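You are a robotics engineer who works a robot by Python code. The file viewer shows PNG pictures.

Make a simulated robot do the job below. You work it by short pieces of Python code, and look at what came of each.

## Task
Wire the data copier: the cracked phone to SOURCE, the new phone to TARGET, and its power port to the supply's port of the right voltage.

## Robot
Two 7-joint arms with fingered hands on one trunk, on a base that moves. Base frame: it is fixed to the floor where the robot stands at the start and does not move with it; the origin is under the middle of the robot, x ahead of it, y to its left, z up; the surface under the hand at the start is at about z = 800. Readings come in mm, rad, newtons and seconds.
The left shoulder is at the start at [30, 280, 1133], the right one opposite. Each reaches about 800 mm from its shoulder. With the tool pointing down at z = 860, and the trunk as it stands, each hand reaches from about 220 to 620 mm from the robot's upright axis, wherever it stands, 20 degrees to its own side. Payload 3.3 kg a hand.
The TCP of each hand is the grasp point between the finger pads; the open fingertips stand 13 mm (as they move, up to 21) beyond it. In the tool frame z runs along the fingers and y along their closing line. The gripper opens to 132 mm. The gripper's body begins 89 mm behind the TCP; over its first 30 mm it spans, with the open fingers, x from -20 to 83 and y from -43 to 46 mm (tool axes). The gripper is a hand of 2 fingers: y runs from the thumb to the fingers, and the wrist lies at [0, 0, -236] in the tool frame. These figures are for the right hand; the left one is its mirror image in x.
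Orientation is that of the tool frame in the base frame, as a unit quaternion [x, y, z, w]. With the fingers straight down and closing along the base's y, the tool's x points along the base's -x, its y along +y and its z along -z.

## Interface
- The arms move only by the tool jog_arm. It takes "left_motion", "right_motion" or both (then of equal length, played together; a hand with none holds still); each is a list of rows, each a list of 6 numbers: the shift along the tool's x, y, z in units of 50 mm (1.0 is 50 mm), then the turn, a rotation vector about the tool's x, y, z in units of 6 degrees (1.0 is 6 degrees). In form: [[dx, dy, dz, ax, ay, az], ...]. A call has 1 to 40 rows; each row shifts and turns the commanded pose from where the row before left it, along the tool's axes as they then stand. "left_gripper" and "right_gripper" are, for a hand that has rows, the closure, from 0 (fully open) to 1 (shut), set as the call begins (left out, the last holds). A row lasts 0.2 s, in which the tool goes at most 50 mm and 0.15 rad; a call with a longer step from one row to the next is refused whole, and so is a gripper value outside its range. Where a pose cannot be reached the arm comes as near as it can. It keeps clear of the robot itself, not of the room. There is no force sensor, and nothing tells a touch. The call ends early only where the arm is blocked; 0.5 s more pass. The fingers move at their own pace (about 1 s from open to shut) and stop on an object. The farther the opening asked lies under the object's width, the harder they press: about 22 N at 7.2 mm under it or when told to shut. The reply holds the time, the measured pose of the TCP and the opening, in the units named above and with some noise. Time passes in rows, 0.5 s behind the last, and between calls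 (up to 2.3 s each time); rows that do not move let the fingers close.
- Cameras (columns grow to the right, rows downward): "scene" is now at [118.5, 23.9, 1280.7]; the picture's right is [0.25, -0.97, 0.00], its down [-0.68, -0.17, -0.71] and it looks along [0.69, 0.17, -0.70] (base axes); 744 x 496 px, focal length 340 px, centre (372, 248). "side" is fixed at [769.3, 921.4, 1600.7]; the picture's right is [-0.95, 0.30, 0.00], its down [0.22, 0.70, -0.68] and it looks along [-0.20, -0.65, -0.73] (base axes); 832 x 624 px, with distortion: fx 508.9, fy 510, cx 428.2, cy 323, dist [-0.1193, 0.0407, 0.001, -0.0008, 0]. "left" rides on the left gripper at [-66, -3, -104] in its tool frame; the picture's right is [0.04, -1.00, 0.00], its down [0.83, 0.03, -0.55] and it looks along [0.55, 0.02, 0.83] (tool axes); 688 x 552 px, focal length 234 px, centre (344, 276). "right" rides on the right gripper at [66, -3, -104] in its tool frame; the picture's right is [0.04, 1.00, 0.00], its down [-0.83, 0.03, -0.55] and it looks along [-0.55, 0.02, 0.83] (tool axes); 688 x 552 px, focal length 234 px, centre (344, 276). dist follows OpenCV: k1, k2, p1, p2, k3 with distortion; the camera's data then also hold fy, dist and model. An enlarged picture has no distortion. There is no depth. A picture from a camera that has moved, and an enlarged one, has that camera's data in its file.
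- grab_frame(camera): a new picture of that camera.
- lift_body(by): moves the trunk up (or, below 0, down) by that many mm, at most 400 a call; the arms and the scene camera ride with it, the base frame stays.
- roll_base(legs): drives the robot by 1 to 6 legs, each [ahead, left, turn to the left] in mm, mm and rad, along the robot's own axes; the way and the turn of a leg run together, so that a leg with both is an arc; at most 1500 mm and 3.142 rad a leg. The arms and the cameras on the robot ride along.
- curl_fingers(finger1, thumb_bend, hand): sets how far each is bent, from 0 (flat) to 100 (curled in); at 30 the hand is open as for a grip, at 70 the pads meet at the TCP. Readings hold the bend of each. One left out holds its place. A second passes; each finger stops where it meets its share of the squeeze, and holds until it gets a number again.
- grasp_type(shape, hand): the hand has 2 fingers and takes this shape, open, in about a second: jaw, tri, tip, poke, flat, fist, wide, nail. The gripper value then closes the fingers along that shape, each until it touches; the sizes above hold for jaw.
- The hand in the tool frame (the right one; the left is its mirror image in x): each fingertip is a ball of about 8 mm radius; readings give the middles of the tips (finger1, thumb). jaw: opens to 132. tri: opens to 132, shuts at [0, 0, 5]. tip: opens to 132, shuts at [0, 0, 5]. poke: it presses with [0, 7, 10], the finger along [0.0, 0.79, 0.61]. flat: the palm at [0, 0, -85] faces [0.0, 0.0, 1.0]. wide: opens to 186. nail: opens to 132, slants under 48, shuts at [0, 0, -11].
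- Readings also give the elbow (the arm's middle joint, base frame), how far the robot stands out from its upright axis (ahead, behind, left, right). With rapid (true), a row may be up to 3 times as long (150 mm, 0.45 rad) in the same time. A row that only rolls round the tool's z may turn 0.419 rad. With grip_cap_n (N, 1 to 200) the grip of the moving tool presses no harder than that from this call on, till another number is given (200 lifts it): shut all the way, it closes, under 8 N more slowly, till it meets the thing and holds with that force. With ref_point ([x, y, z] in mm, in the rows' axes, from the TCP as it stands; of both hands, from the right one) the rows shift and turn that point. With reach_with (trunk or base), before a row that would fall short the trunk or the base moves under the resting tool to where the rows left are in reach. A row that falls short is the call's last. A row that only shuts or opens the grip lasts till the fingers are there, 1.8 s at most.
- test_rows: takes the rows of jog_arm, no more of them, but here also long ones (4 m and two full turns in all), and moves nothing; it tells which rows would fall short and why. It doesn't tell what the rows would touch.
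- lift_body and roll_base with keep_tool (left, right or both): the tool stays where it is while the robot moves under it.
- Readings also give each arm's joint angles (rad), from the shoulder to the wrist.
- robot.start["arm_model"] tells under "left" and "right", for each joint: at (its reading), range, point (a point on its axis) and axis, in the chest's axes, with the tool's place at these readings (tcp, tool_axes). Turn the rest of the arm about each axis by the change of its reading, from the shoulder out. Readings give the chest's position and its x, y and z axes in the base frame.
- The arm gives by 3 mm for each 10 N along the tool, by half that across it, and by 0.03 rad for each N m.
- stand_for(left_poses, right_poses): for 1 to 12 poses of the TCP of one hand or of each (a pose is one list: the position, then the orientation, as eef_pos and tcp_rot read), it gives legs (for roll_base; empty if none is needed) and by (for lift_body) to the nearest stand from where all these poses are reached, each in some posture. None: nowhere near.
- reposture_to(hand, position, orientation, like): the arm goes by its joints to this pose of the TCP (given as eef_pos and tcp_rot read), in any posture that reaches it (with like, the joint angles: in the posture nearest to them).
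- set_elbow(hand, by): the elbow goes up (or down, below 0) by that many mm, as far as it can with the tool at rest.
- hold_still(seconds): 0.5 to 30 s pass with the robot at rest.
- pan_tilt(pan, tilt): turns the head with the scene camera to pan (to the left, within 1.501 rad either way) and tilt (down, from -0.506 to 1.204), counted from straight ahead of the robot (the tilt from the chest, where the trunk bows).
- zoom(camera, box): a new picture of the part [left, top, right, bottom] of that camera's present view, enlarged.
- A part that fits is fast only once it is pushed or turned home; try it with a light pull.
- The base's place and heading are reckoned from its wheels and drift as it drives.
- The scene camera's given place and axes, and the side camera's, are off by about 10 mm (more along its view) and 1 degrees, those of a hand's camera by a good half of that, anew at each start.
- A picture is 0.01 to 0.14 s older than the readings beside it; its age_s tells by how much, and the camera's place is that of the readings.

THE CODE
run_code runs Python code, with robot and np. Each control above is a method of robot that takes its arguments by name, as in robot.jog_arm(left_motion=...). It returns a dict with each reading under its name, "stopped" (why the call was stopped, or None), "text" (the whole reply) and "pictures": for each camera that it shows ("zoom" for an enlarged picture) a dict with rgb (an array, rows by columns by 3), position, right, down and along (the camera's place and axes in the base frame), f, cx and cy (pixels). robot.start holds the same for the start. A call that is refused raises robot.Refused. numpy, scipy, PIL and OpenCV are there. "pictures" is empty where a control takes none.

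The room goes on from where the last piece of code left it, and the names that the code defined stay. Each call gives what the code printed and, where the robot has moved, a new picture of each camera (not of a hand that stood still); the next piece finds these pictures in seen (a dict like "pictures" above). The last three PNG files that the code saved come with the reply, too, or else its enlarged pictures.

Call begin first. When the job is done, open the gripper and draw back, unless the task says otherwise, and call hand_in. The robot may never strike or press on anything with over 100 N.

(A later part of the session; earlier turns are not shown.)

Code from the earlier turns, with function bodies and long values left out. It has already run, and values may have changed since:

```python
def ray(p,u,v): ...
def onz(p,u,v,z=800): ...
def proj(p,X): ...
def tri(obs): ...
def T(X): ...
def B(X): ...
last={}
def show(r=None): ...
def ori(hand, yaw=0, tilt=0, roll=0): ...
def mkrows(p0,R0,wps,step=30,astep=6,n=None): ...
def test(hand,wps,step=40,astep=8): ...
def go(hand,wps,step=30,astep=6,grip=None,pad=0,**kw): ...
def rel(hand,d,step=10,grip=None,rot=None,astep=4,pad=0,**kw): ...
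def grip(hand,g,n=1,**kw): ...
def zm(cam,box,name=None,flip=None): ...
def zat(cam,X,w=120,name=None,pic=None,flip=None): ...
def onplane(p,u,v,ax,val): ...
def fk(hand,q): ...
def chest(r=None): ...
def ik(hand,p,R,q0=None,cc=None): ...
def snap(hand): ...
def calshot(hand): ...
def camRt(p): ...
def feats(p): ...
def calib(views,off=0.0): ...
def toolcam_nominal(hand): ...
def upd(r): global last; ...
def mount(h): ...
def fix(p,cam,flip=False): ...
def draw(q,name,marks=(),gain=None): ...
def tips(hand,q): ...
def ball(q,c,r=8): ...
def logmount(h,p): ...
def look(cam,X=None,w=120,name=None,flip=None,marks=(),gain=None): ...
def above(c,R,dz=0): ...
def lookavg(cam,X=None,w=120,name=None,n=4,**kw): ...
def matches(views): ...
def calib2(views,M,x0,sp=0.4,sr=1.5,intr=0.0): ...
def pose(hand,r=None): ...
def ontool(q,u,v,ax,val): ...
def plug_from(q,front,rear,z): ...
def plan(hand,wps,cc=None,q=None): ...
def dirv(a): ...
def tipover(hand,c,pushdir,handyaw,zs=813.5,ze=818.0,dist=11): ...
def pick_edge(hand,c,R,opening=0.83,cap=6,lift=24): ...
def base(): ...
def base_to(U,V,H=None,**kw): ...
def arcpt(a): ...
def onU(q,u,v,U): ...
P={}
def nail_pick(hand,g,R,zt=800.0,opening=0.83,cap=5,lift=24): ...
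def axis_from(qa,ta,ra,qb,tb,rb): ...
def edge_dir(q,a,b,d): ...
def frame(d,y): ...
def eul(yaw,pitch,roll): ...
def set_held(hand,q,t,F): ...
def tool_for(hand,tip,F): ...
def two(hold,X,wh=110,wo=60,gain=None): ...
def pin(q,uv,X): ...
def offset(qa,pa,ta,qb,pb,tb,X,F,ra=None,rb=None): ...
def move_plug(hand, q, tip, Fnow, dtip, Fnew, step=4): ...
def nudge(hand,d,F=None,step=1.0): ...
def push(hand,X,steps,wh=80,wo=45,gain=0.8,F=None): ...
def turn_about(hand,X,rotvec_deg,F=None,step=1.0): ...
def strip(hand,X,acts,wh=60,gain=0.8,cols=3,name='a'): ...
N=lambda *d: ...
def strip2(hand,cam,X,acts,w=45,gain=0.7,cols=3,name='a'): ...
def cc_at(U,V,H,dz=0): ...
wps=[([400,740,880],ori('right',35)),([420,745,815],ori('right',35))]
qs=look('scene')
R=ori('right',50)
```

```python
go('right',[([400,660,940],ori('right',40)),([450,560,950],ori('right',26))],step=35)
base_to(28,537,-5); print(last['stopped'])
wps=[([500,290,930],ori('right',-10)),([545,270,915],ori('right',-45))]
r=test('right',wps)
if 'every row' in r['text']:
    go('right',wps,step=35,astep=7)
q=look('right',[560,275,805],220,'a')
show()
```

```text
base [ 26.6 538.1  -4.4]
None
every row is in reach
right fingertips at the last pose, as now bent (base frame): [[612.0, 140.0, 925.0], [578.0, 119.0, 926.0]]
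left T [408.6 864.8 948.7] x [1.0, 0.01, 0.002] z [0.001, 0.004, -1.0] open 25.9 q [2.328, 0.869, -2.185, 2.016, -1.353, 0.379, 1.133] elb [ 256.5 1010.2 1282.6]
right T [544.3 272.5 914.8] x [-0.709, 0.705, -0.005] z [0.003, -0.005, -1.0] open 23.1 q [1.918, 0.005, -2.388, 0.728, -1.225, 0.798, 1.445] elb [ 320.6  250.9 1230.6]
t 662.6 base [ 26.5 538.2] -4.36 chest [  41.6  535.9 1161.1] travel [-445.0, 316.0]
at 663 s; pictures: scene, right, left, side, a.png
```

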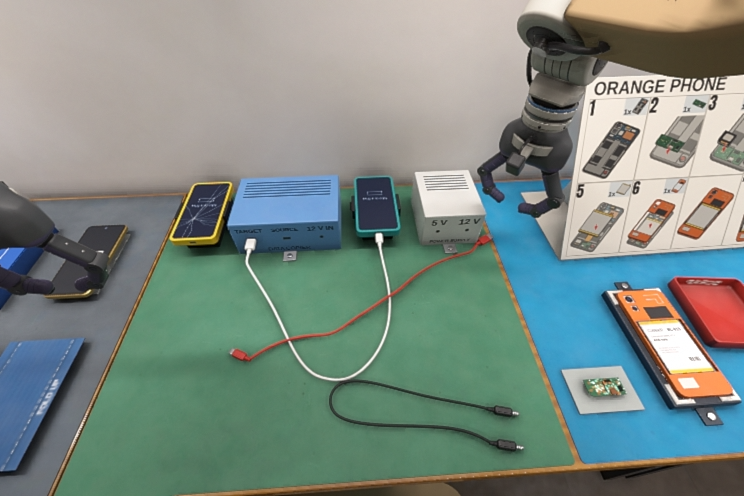

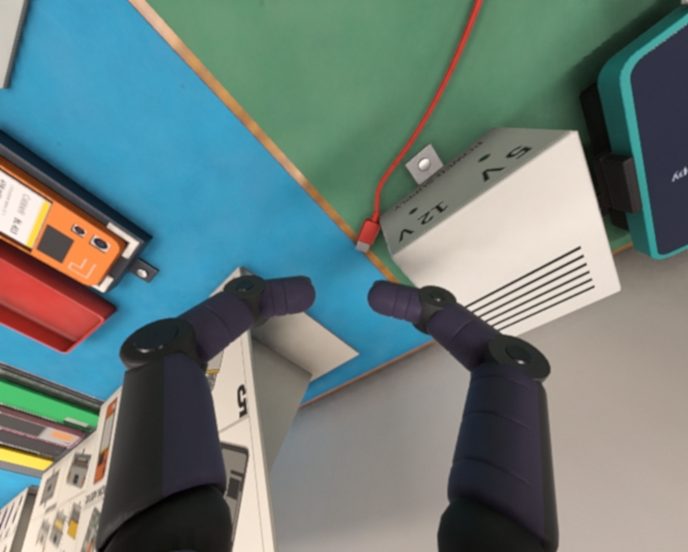

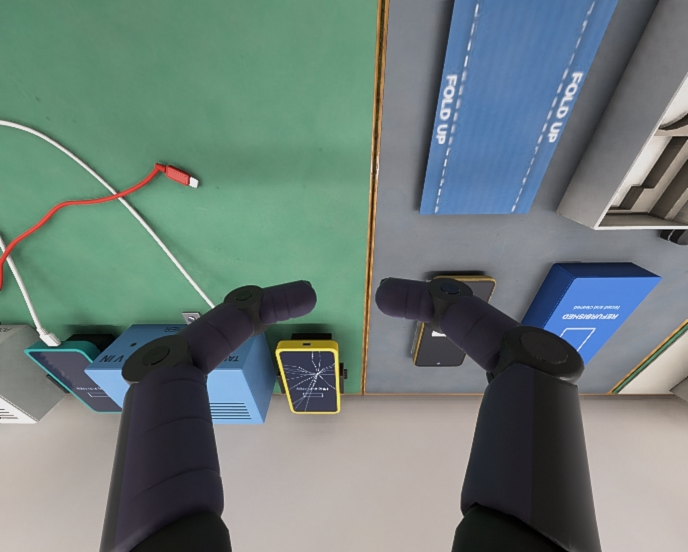

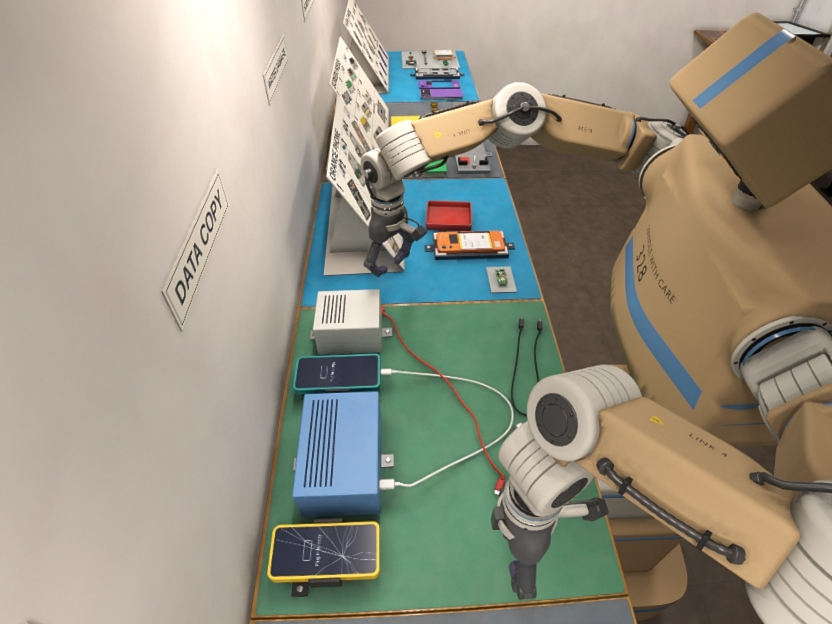

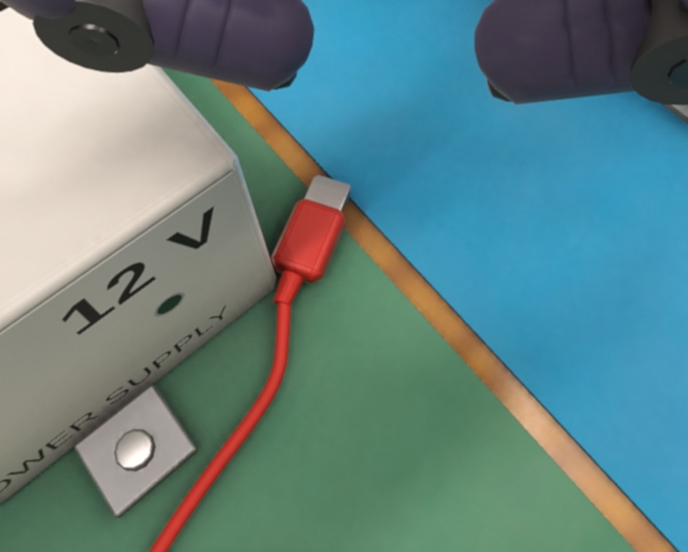

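```python
qf=look('right',None,name='a')
pts=[onz(qf,688-1-u,552-1-v,z=802) for u,v in [(378,195),(405,150),(425,120),(445,82),(465,40),(478,5)]]
print(np.round(pts,1))
upd(robot.grasp_type(shape='jaw',hand='right'))
grip('right',0.8,n=5)
a,b=np.array(pts[2]),np.array(pts[4]); m=np.array(pts[3]); d=a-b; yw=np.degrees(np.arctan2(d[1],d[0])); print(m,yw)
R=ori('right',yw)
go('right',[([m[0],m[1],915],R),([m[0],m[1],835],R)],step=25)
q=look('right',m,250,'b')
```

```text
[[556.7 302.9 802. ]
 [543.2 340.3 802. ]
 [536.5 362.7 802. ]
 [526.6 384.7 802. ]
 [516.3 404.6 802. ]
 [507.3 417.5 802. ]]
[526.6 384.7 802. ] -64.26980360712815
at 669 s; pictures: scene, right, side, a.png, b.png
```

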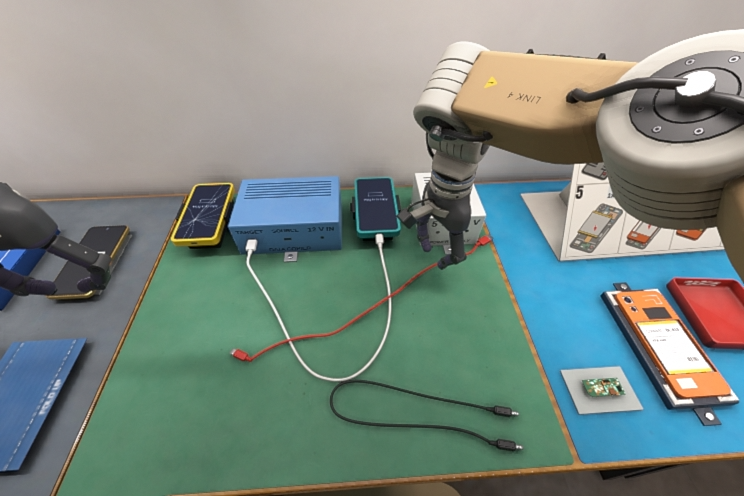

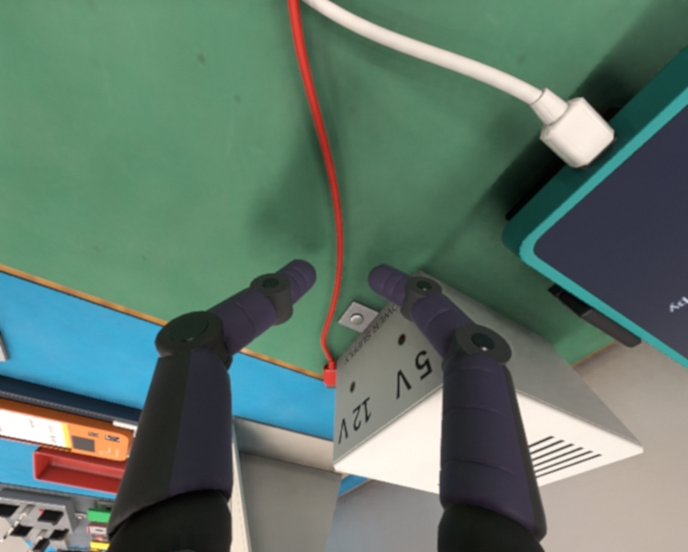

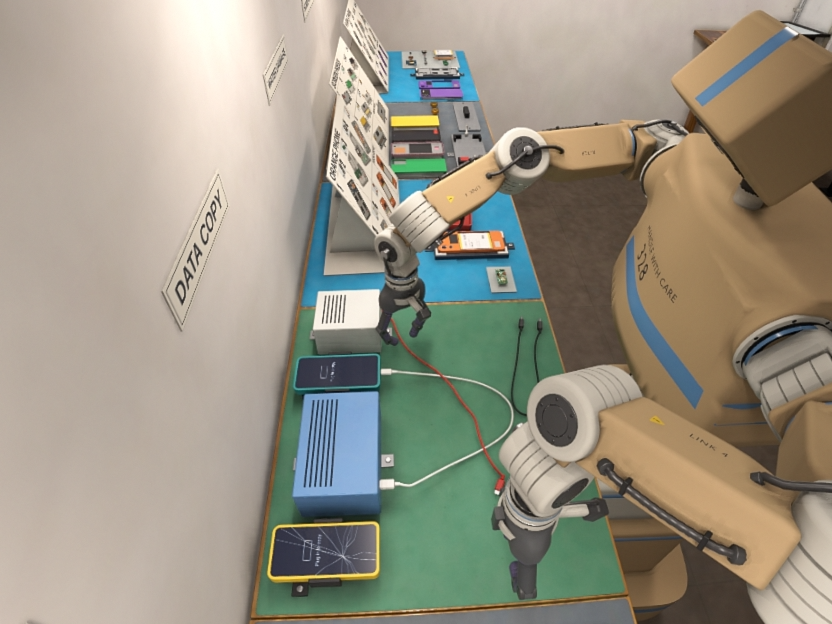

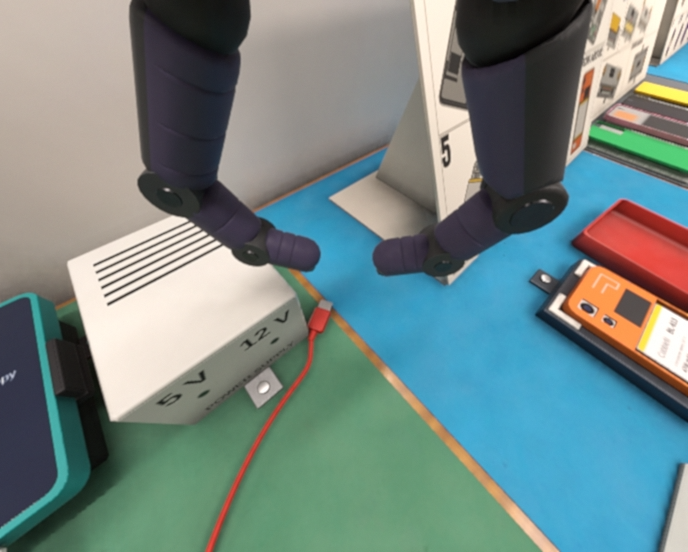

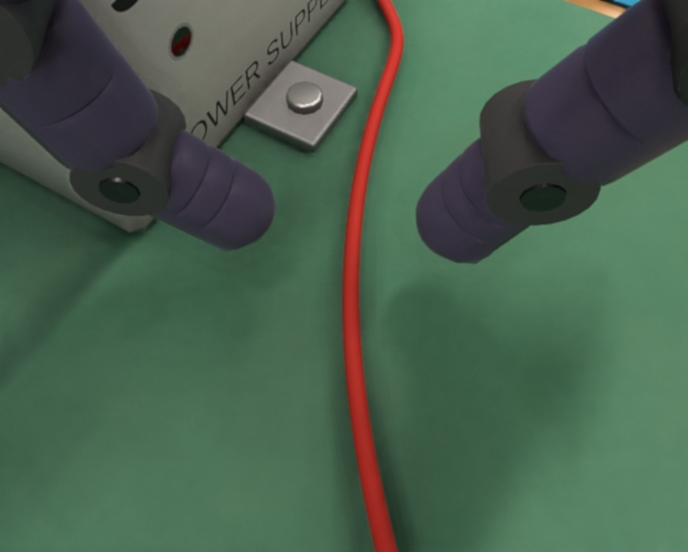

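```python
R=ori('right',-60)
go('right',[([509,410,835],R)],step=15,grip=0.85)
go('right',[([509,410,814],R)],step=6)
qa=look('right',[509,410,805],200,'a')
grip('right',1.0,n=6,grip_cap_n=6); print(last['right_opening'],last['right_fingertips'])
qb=look('right',[509,410,805],200,'b')
rel('right',[-25,5,0],step=8)
qc=look('right',None,name='c')
```

```text
0.0 [[-0.1, 4.1, 5.3], [-0.8, -5.2, 4.6]]
at 675 s; pictures: scene, right, side, a.png, b.png, c.png
```

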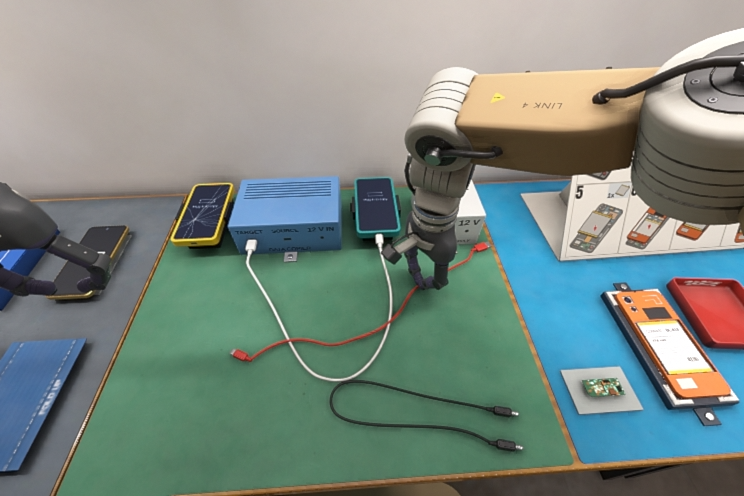

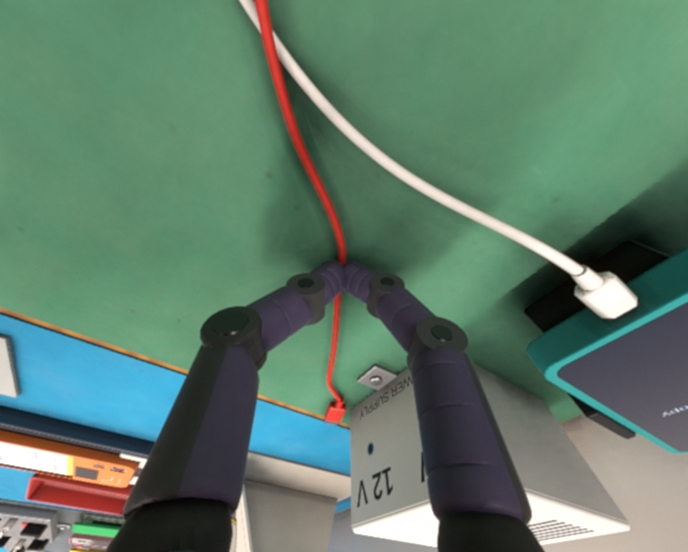

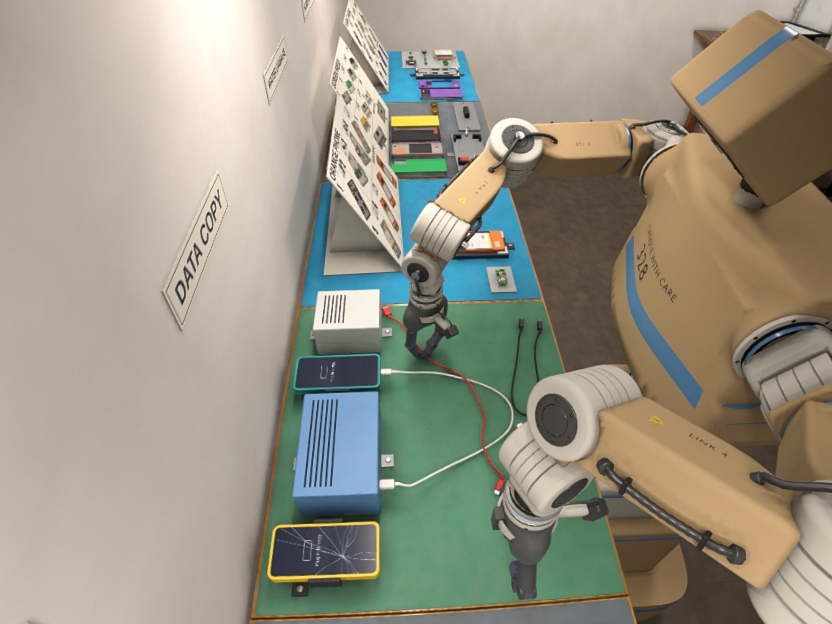

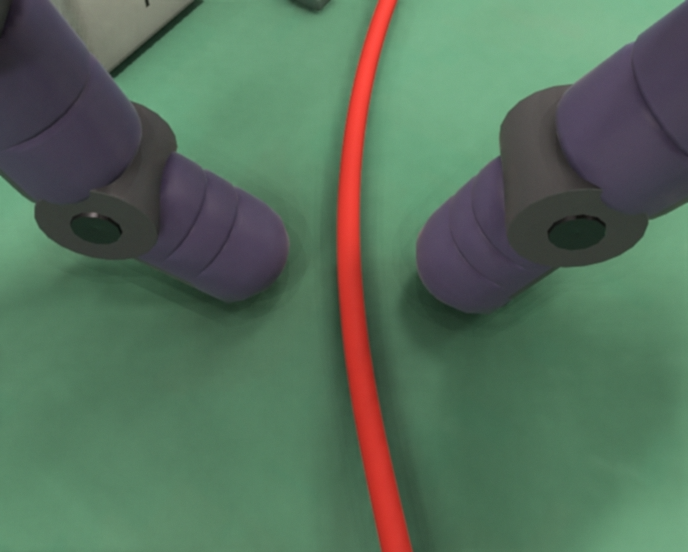

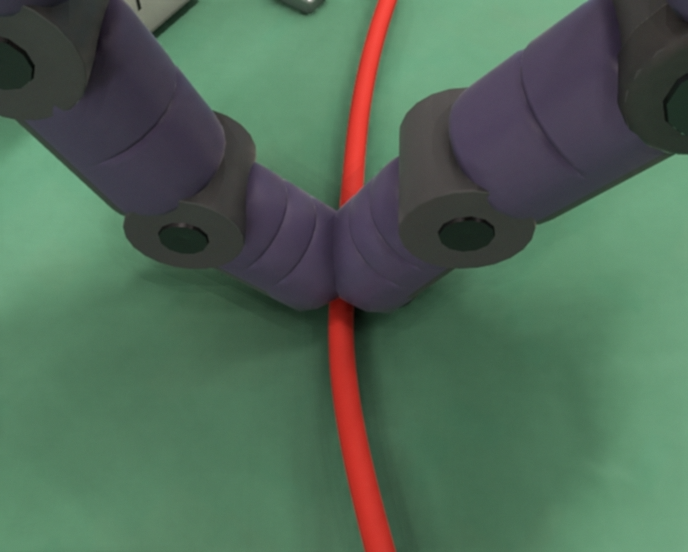

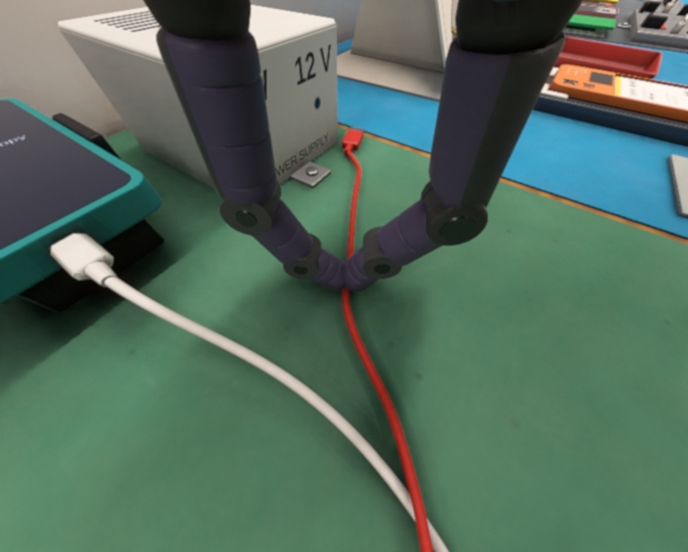

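```python
rel('right',[-85,0,0],step=10,rot=[0,0,15])
grip('right',0.85,n=4)
rel('right',[0,0,60],step=20)
upd(robot.grasp_type(shape='nail',hand='right'))
go('right',[([490,330,880],ori('right',-45))],step=25,grip=0.75,pad=2)
q=look('right',[490,330,805],260,'a')
show()
```

```text
left T [408.  865.4 949.8] x [1.0, 0.01, 0.002] z [0.001, 0.004, -1.0] open 25.9 q [2.311, 0.871, -2.183, 2.016, -1.347, 0.367, 1.134] elb [ 258.9 1009.9 1285.7]
right T [490.  329.3 878.9] x [-0.705, 0.709, -0.001] z [-0.001, -0.002, -1.0] open 34.3 q [1.904, 0.14, -2.108, 1.237, -1.194, 0.433, 1.812] elb [ 314.7  217.1 1239.1]
t 684.5 base [ 26.6 538.1] -4.36 chest [  40.2  537.4 1164.5] travel [-445.0, 316.0]
at 684 s; pictures: scene, right, side, a.png
```

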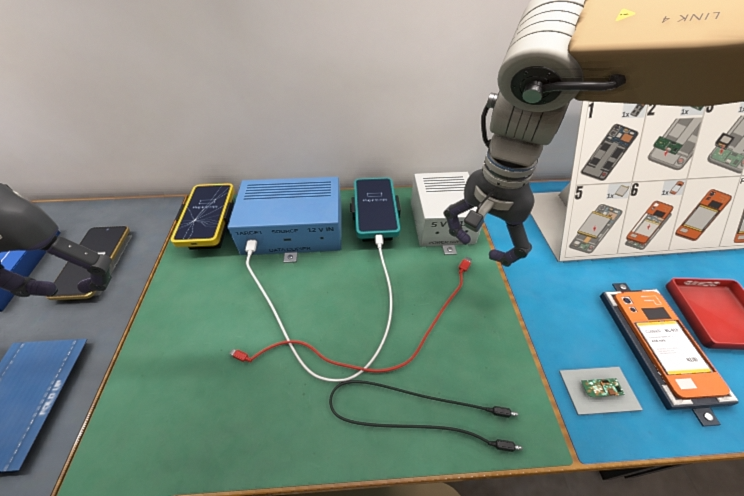

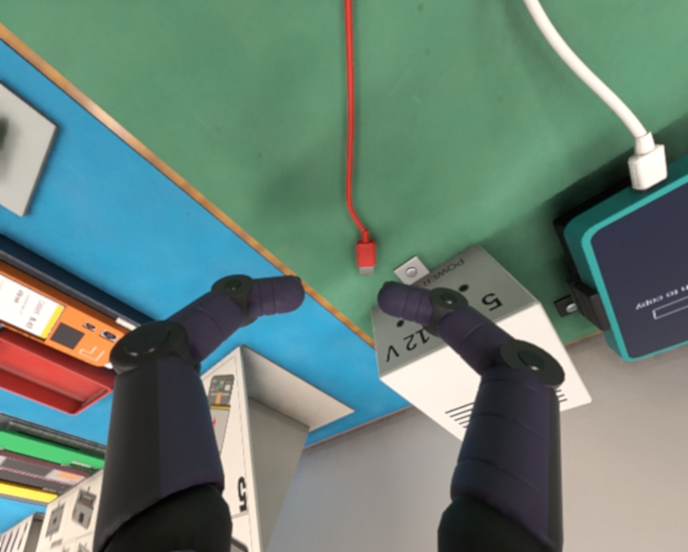

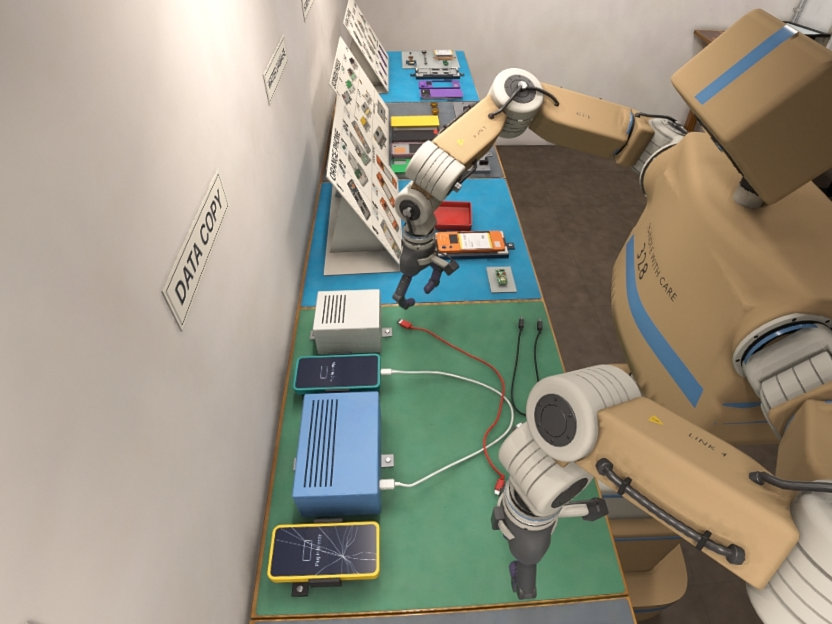

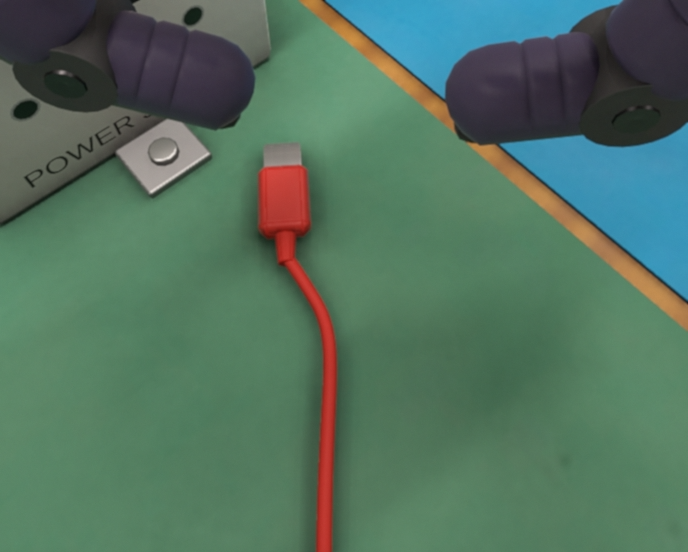

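```python
c,yw=plug_from(q,(283,168),(285,224),808.5)
m=onz(q,326,500,z=802); m2=onz(q,330,380,z=802); d=m2-m; y2=np.degrees(np.arctan2(d[1],d[0])); print(m,y2)
upd(robot.grasp_type(shape='jaw',hand='right'))
R=ori('right',y2)
go('right',[([m[0],m[1],850],R)],step=15,grip=0.85,pad=3)
go('right',[([m[0],m[1],814],R)],step=8)
grip('right',1.0,n=5,grip_cap_n=6)
rel('right',[-55,5,0],step=10,rot=[0,0,10])
grip('right',0.85,n=4)
rel('right',[0,0,50],step=20)
upd(robot.grasp_type(shape='nail',hand='right'))
go('right',[([470,345,850],ori('right',-40))],step=25,grip=0.78,pad=2)
q=look('right',[470,345,805],200,'a')
```

```text
front [528.3 321.1 808.5] rear [512.8 333.  808.5] len 19.5 yaw -37.6
[451.5 371.1 802. ] -43.71095653455092
at 698 s; pictures: scene, right, side, a.png
```

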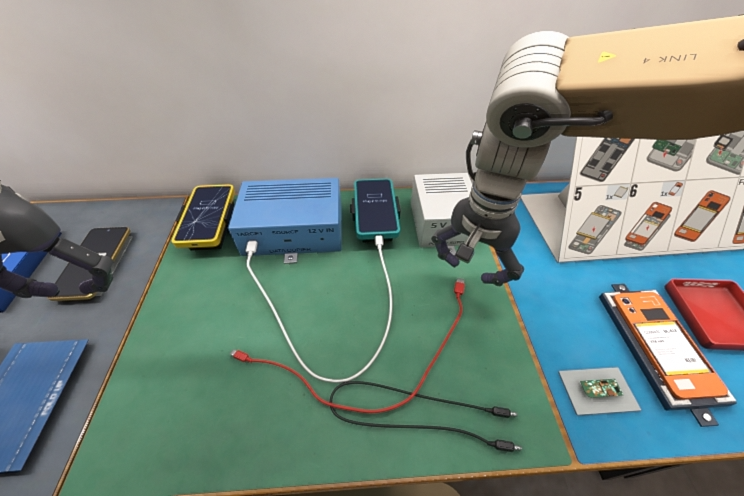

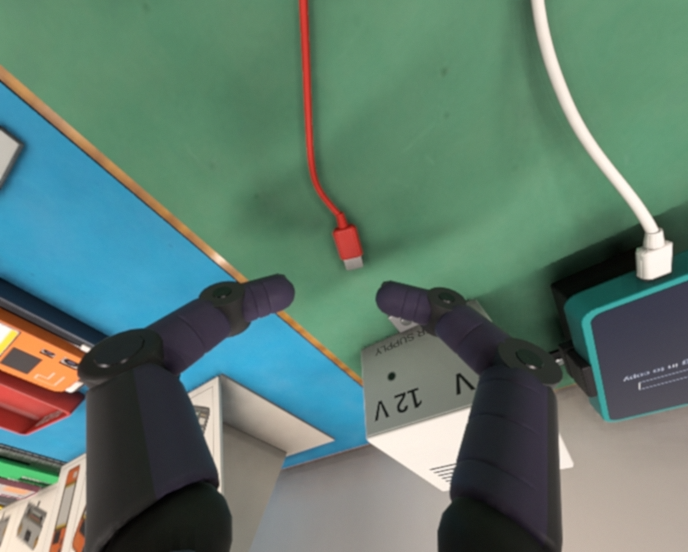

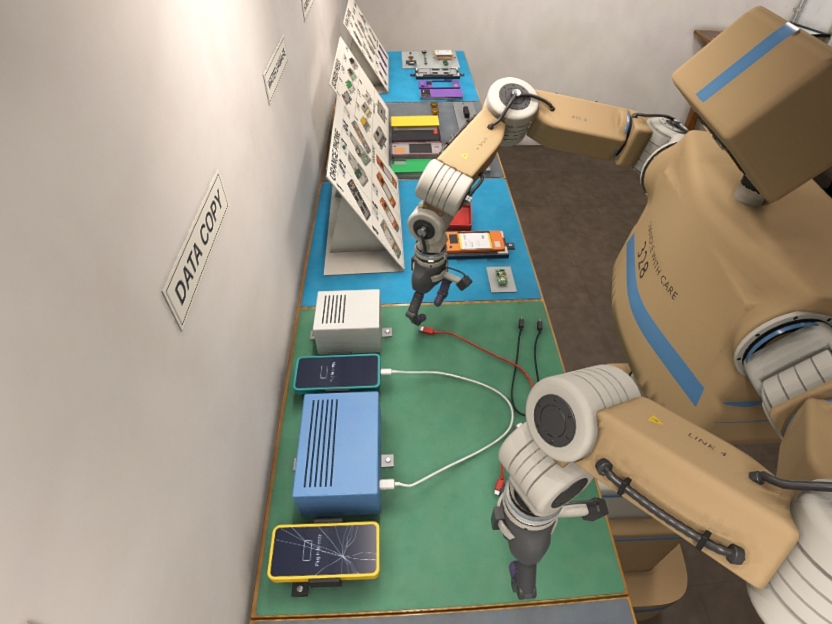

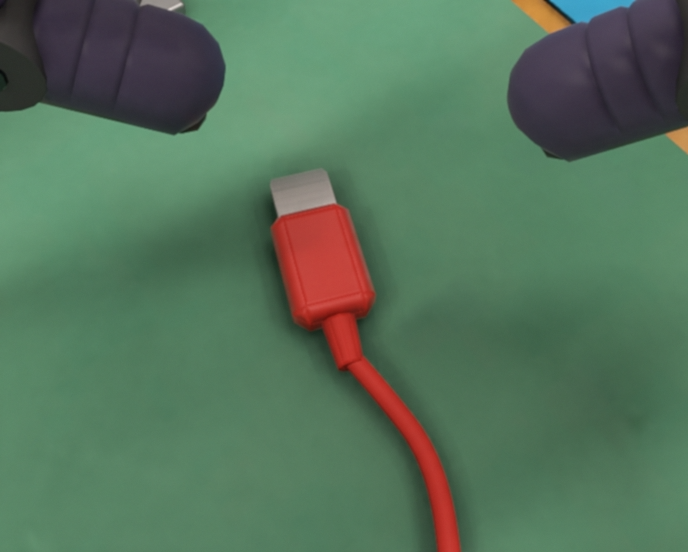

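```python
c,yw=plug_from(q,(309,211),(334,298),808.5)
c2,y2=plug_from(q,(311,218),(336,308),806)
yw=(yw+y2)/2
fr=onz(q,308.5,209,z=807.5)
g=(c+c2)/2; g=g+dirv(yw)*((fr-g)@dirv(yw)-14.5); print(g,yw)
grip('right',0.8,n=4)
go('right',[([g[0],g[1],830],ori('right',yw))],step=15)
q=nail_pick('right',g,ori('right',yw),zt=796.3,opening=0.8)
```

```text
front [484.2 343.1 808.5] rear [466.3 350.3 808.5] len 19.2 yaw -21.8
front [483.8 342.9 806. ] rear [465.3 350.5 806. ] len 20.0 yaw -22.3
[471.6 348.  807.2] -22.02600141379039
down [470.5 347.2 796.8] [[0.1, 21.4, -11.2], [0.5, -22.4, -12.6]]
shut [470.6 347.1 795.8] 14.1 [[-0.6, 14.0, -12.1], [-0.3, -16.6, -12.0]]
13.9 [[-0.6, 14.0, -12.1], [-0.3, -16.6, -12.0]]
at 705 s; pictures: scene, right, side, a.png, b.png, c.png
```

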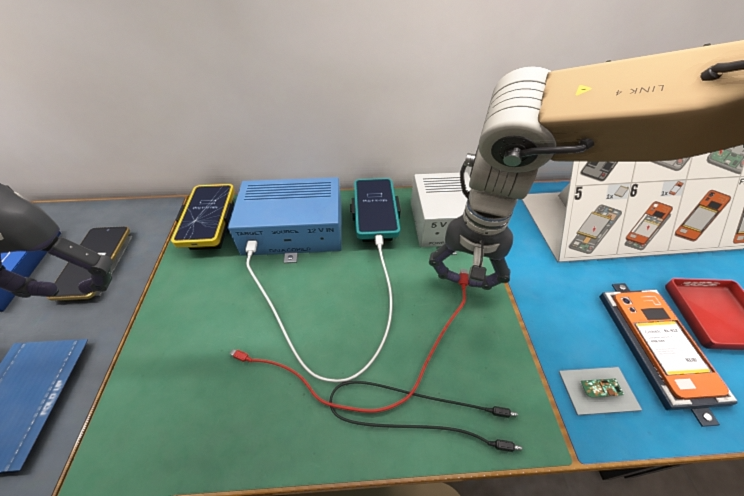

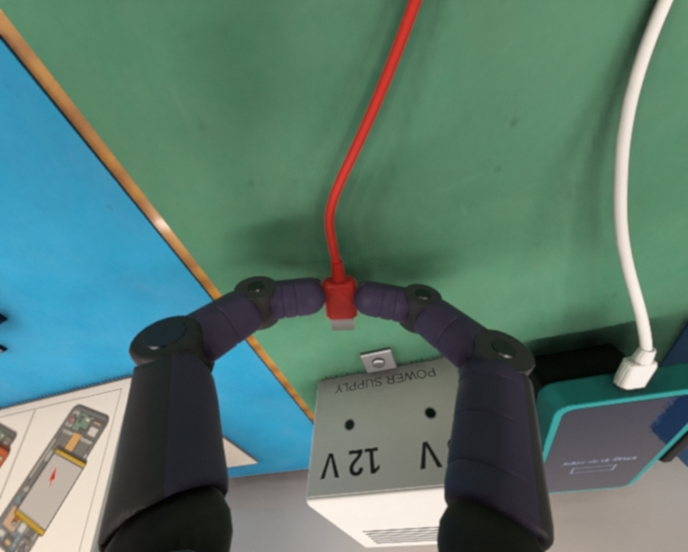

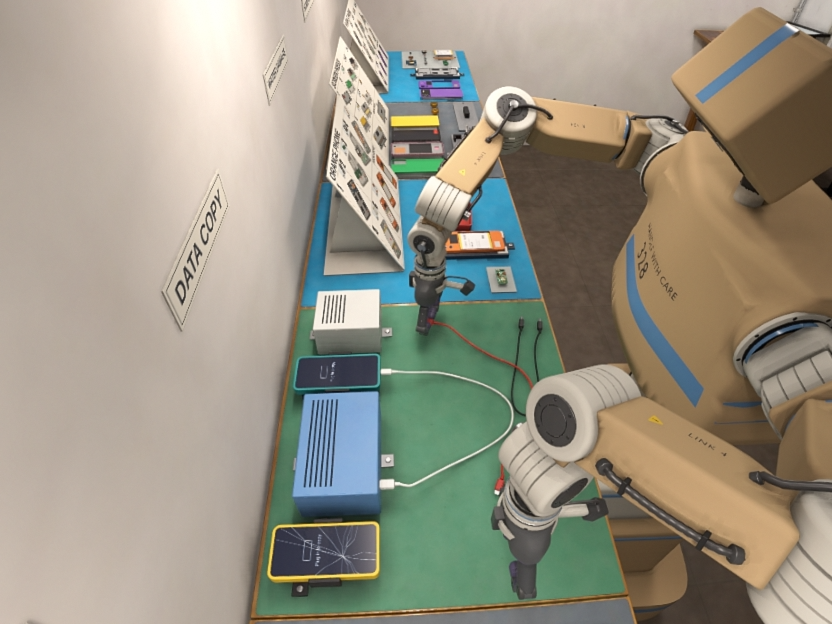

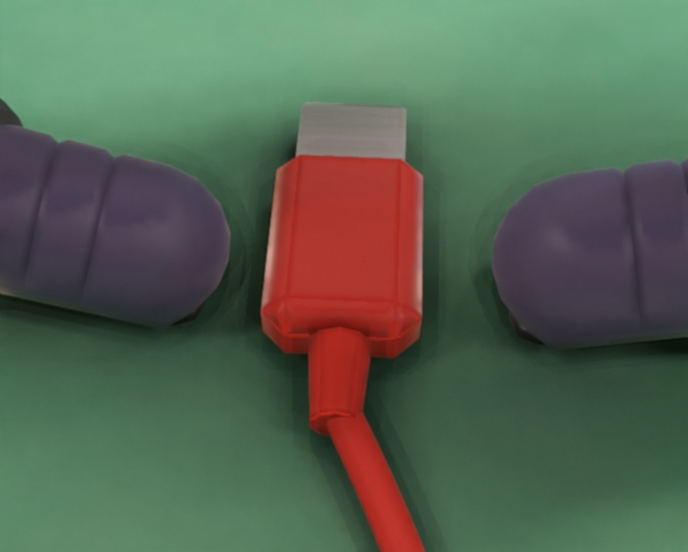

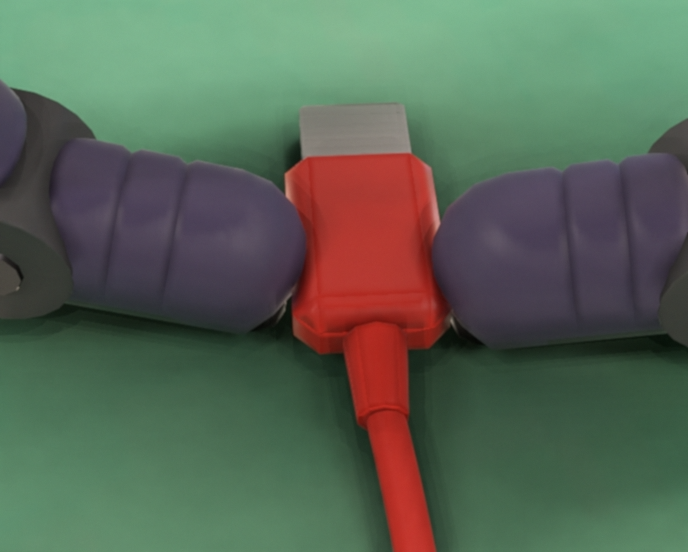

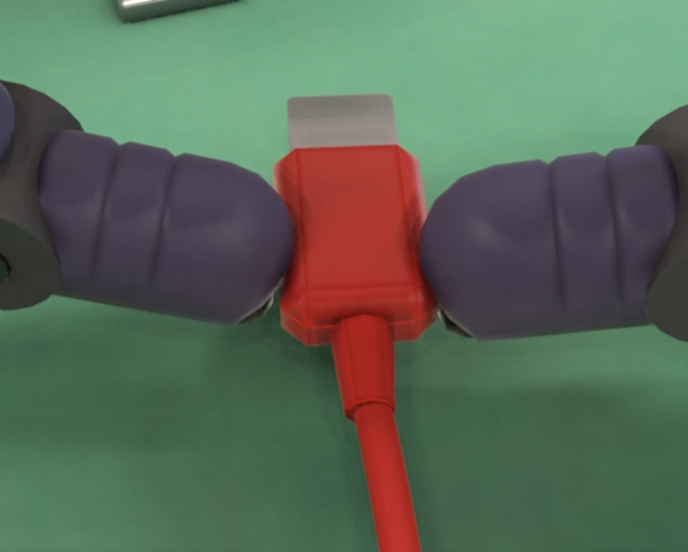

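```python
grip('right',1.0,n=3,grip_cap_n=11)
RL=ori('left',-48,58); RR=ori('right',-7)
for st in [(27,538,18),(27,538,24)]:
    cc=cc_at(*st); print('stand',st)
    plan('right',[([500,643,850],RR),([566,643,833],RR)],cc)
    plan('left',[([501,726,842],RL)],cc)
go('right',[([470,360,870],ori('right',-15)),([470,470,880],RR)],step=15,astep=4)
base_to(27,538,22,keep_tool='right'); print(last['stopped'])
show()
q=look('right',pose('right')[0]+[0,0,8],150,'a')
```

```text
stand (27, 538, 18)
[500 643 850] 0.0 [1.79, -0.36, -2.4, 0.74, -1.01, 0.76, 1.68] elb [ 357.  477. 1195.] wr [ 500.  643. 1086.]
[566 643 833] 21.5 [1.66, -0.36, -2.54, 0.46, -0.93, 0.83, 1.57] elb [ 360.  475. 1156.] wr [ 543.  619. 1070.]
[501 726 842] 0.0 [1.49, 0.49, -2.11, 1.5, 0.04, 0.08, -0.12] elb [ 185. 1004. 1119.] wr [367. 875. 967.]
stand (27, 538, 24)
[500 643 850] 0.0 [1.8, -0.12, -2.14, 0.98, -1.17, 0.48, 1.68] elb [ 405.  462. 1205.] wr [ 500.  643. 1086.]
[566 643 833] 5.7 [1.67, -0.27, -2.54, 0.48, -1.0, 0.86, 1.54] elb [ 383.  493. 1159.] wr [ 560.  637. 1070.]
[501 726 842] 0.0 [1.48, 0.32, -2.1, 1.33, 0.02, 0.19, -0.11] elb [ 167.  982. 1114.] wr [367. 875. 967.]
base [ 23.1 535.3  21.9]
None
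left T [224.3 997.6 948.4] x [0.894, 0.449, 0.0] z [-0.001, 0.004, -1.0] open 25.9 q [2.306, 0.871, -2.185, 2.014, -1.342, 0.361, 1.133] elb [  27.5 1060.7 1288.4]
right T [467.5 467.  881.7] x [-0.992, 0.127, 0.002] z [-0.002, 0.002, -1.0] open 11.8 q [1.977, 0.492, -2.037, 1.885, -1.199, 0.222, 1.864] elb [ 436.8  272.8 1253.9]
t 712.6 base [ 23.1 535.3] 21.88 chest [  37.9  540.3 1166.8] travel [-448.0, 312.0]
at 713 s; pictures: scene, right, left, side, a.png
```

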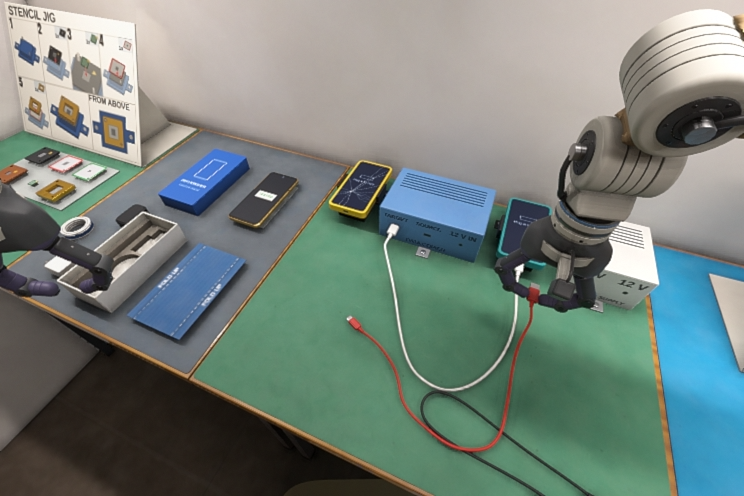

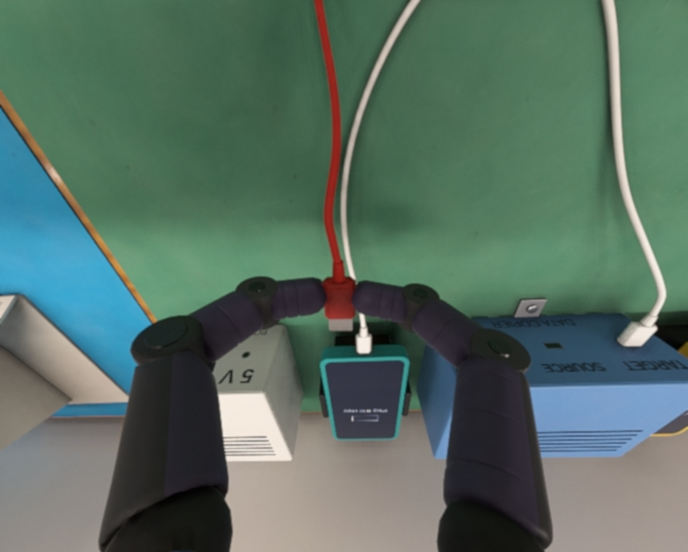

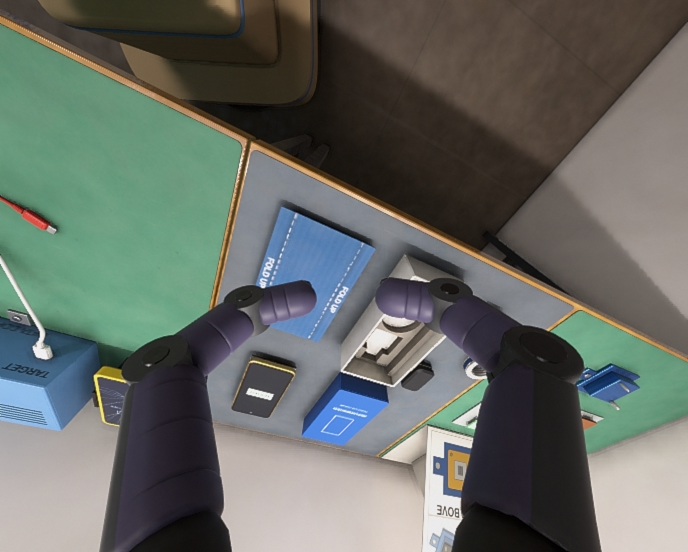

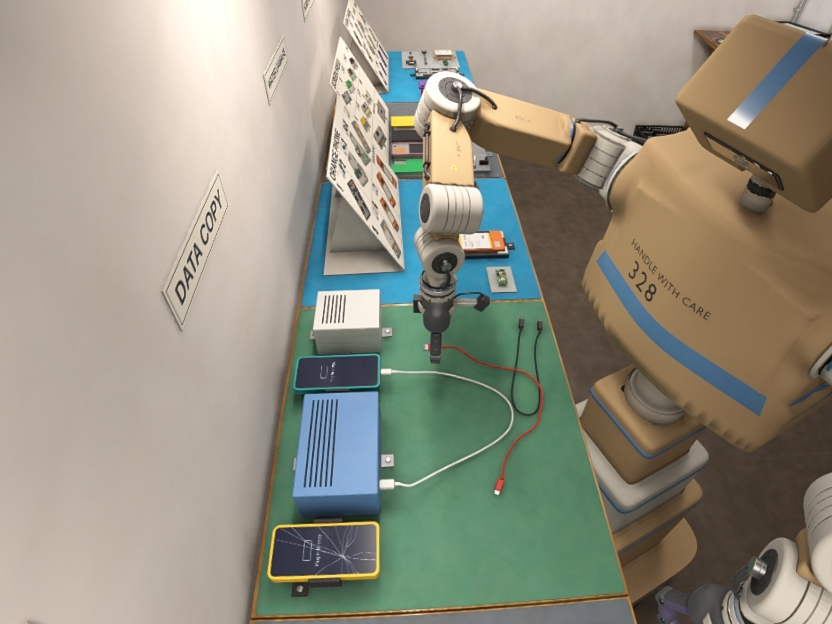

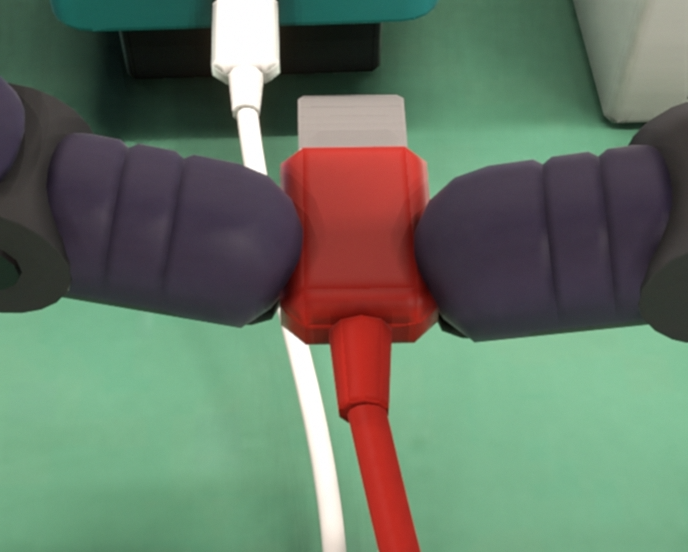

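```python
cc=cc_at(30,605,23)
plan('right',[([500,643,850],RR),([570,643,833],RR)],cc)
plan('left',[([501,726,842],RL)],cc)
base_to(30,605,None,keep_tool='right'); print(last['stopped'])
RR=ori('right',-5)
wps=[([490,560,880],RR),([505,643,845],RR)]
r=test('right',wps+[([570,643,833],RR)])
if 'every row' in r['text']:
    go('right',wps,step=15,astep=4)
upd(robot.grasp_type(shape='jaw',hand='left'))
wps=[([380,900,950],ori('left',-20,25)),([460,775,900],RL),([470,760,880],RL)]
r=test('left',wps)
if 'every row' in r['text']:
    go('left',wps,step=30,grip=0.58)
qa=look('right',P['S'],130,'a'); qb=look('left',P['S'],80,'b')
show()
```

```text
[500 643 850] 0.0 [1.85, 0.13, -2.09, 1.37, -1.13, 0.33, 1.78] elb [ 438.  458. 1223.] wr [ 500.  643. 1086.]
[570 643 833] 0.0 [1.78, -0.02, -2.34, 0.91, -1.02, 0.59, 1.55] elb [ 426.  493. 1198.] wr [ 570.  643. 1069.]
[501 726 842] 0.0 [1.48, 0.23, -2.12, 1.42, 0.03, -0.0, -0.05] elb [ 197. 1023. 1116.] wr [367. 875. 967.]
base [ 33.1 606.7  21.8]
None
every row is in reach
right fingertips at the last pose, as now bent (base frame): [[714.0, 497.0, 844.0], [705.0, 470.0, 845.0]]
every row is in reach
left fingertips at the last pose, as now bent (base frame): [[579.0, 583.0, 877.0], [708.0, 652.0, 878.0]]
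left T [469.7 758.4 879.6] x [0.356, -0.397, 0.846] z [0.56, -0.634, -0.534] open 55.3 q [1.531, 0.473, -1.993, 1.716, -0.113, -0.073, -0.108] elb [ 166.  1078.9 1132.3]
right T [506.8 641.4 844.7] x [-0.997, 0.083, 0.002] z [-0.002, -0.0, -1.0] open 11.8 q [1.827, 0.112, -2.066, 1.333, -1.159, 0.319, 1.696] elb [ 433.8  456.2 1217.2]
t 723.4 base [ 33.1 606.5] 21.83 chest [  46.5  611.8 1166.1] travel [-448.0, 312.0]
at 723 s; pictures: scene, right, left, side, a.png, b.png
```

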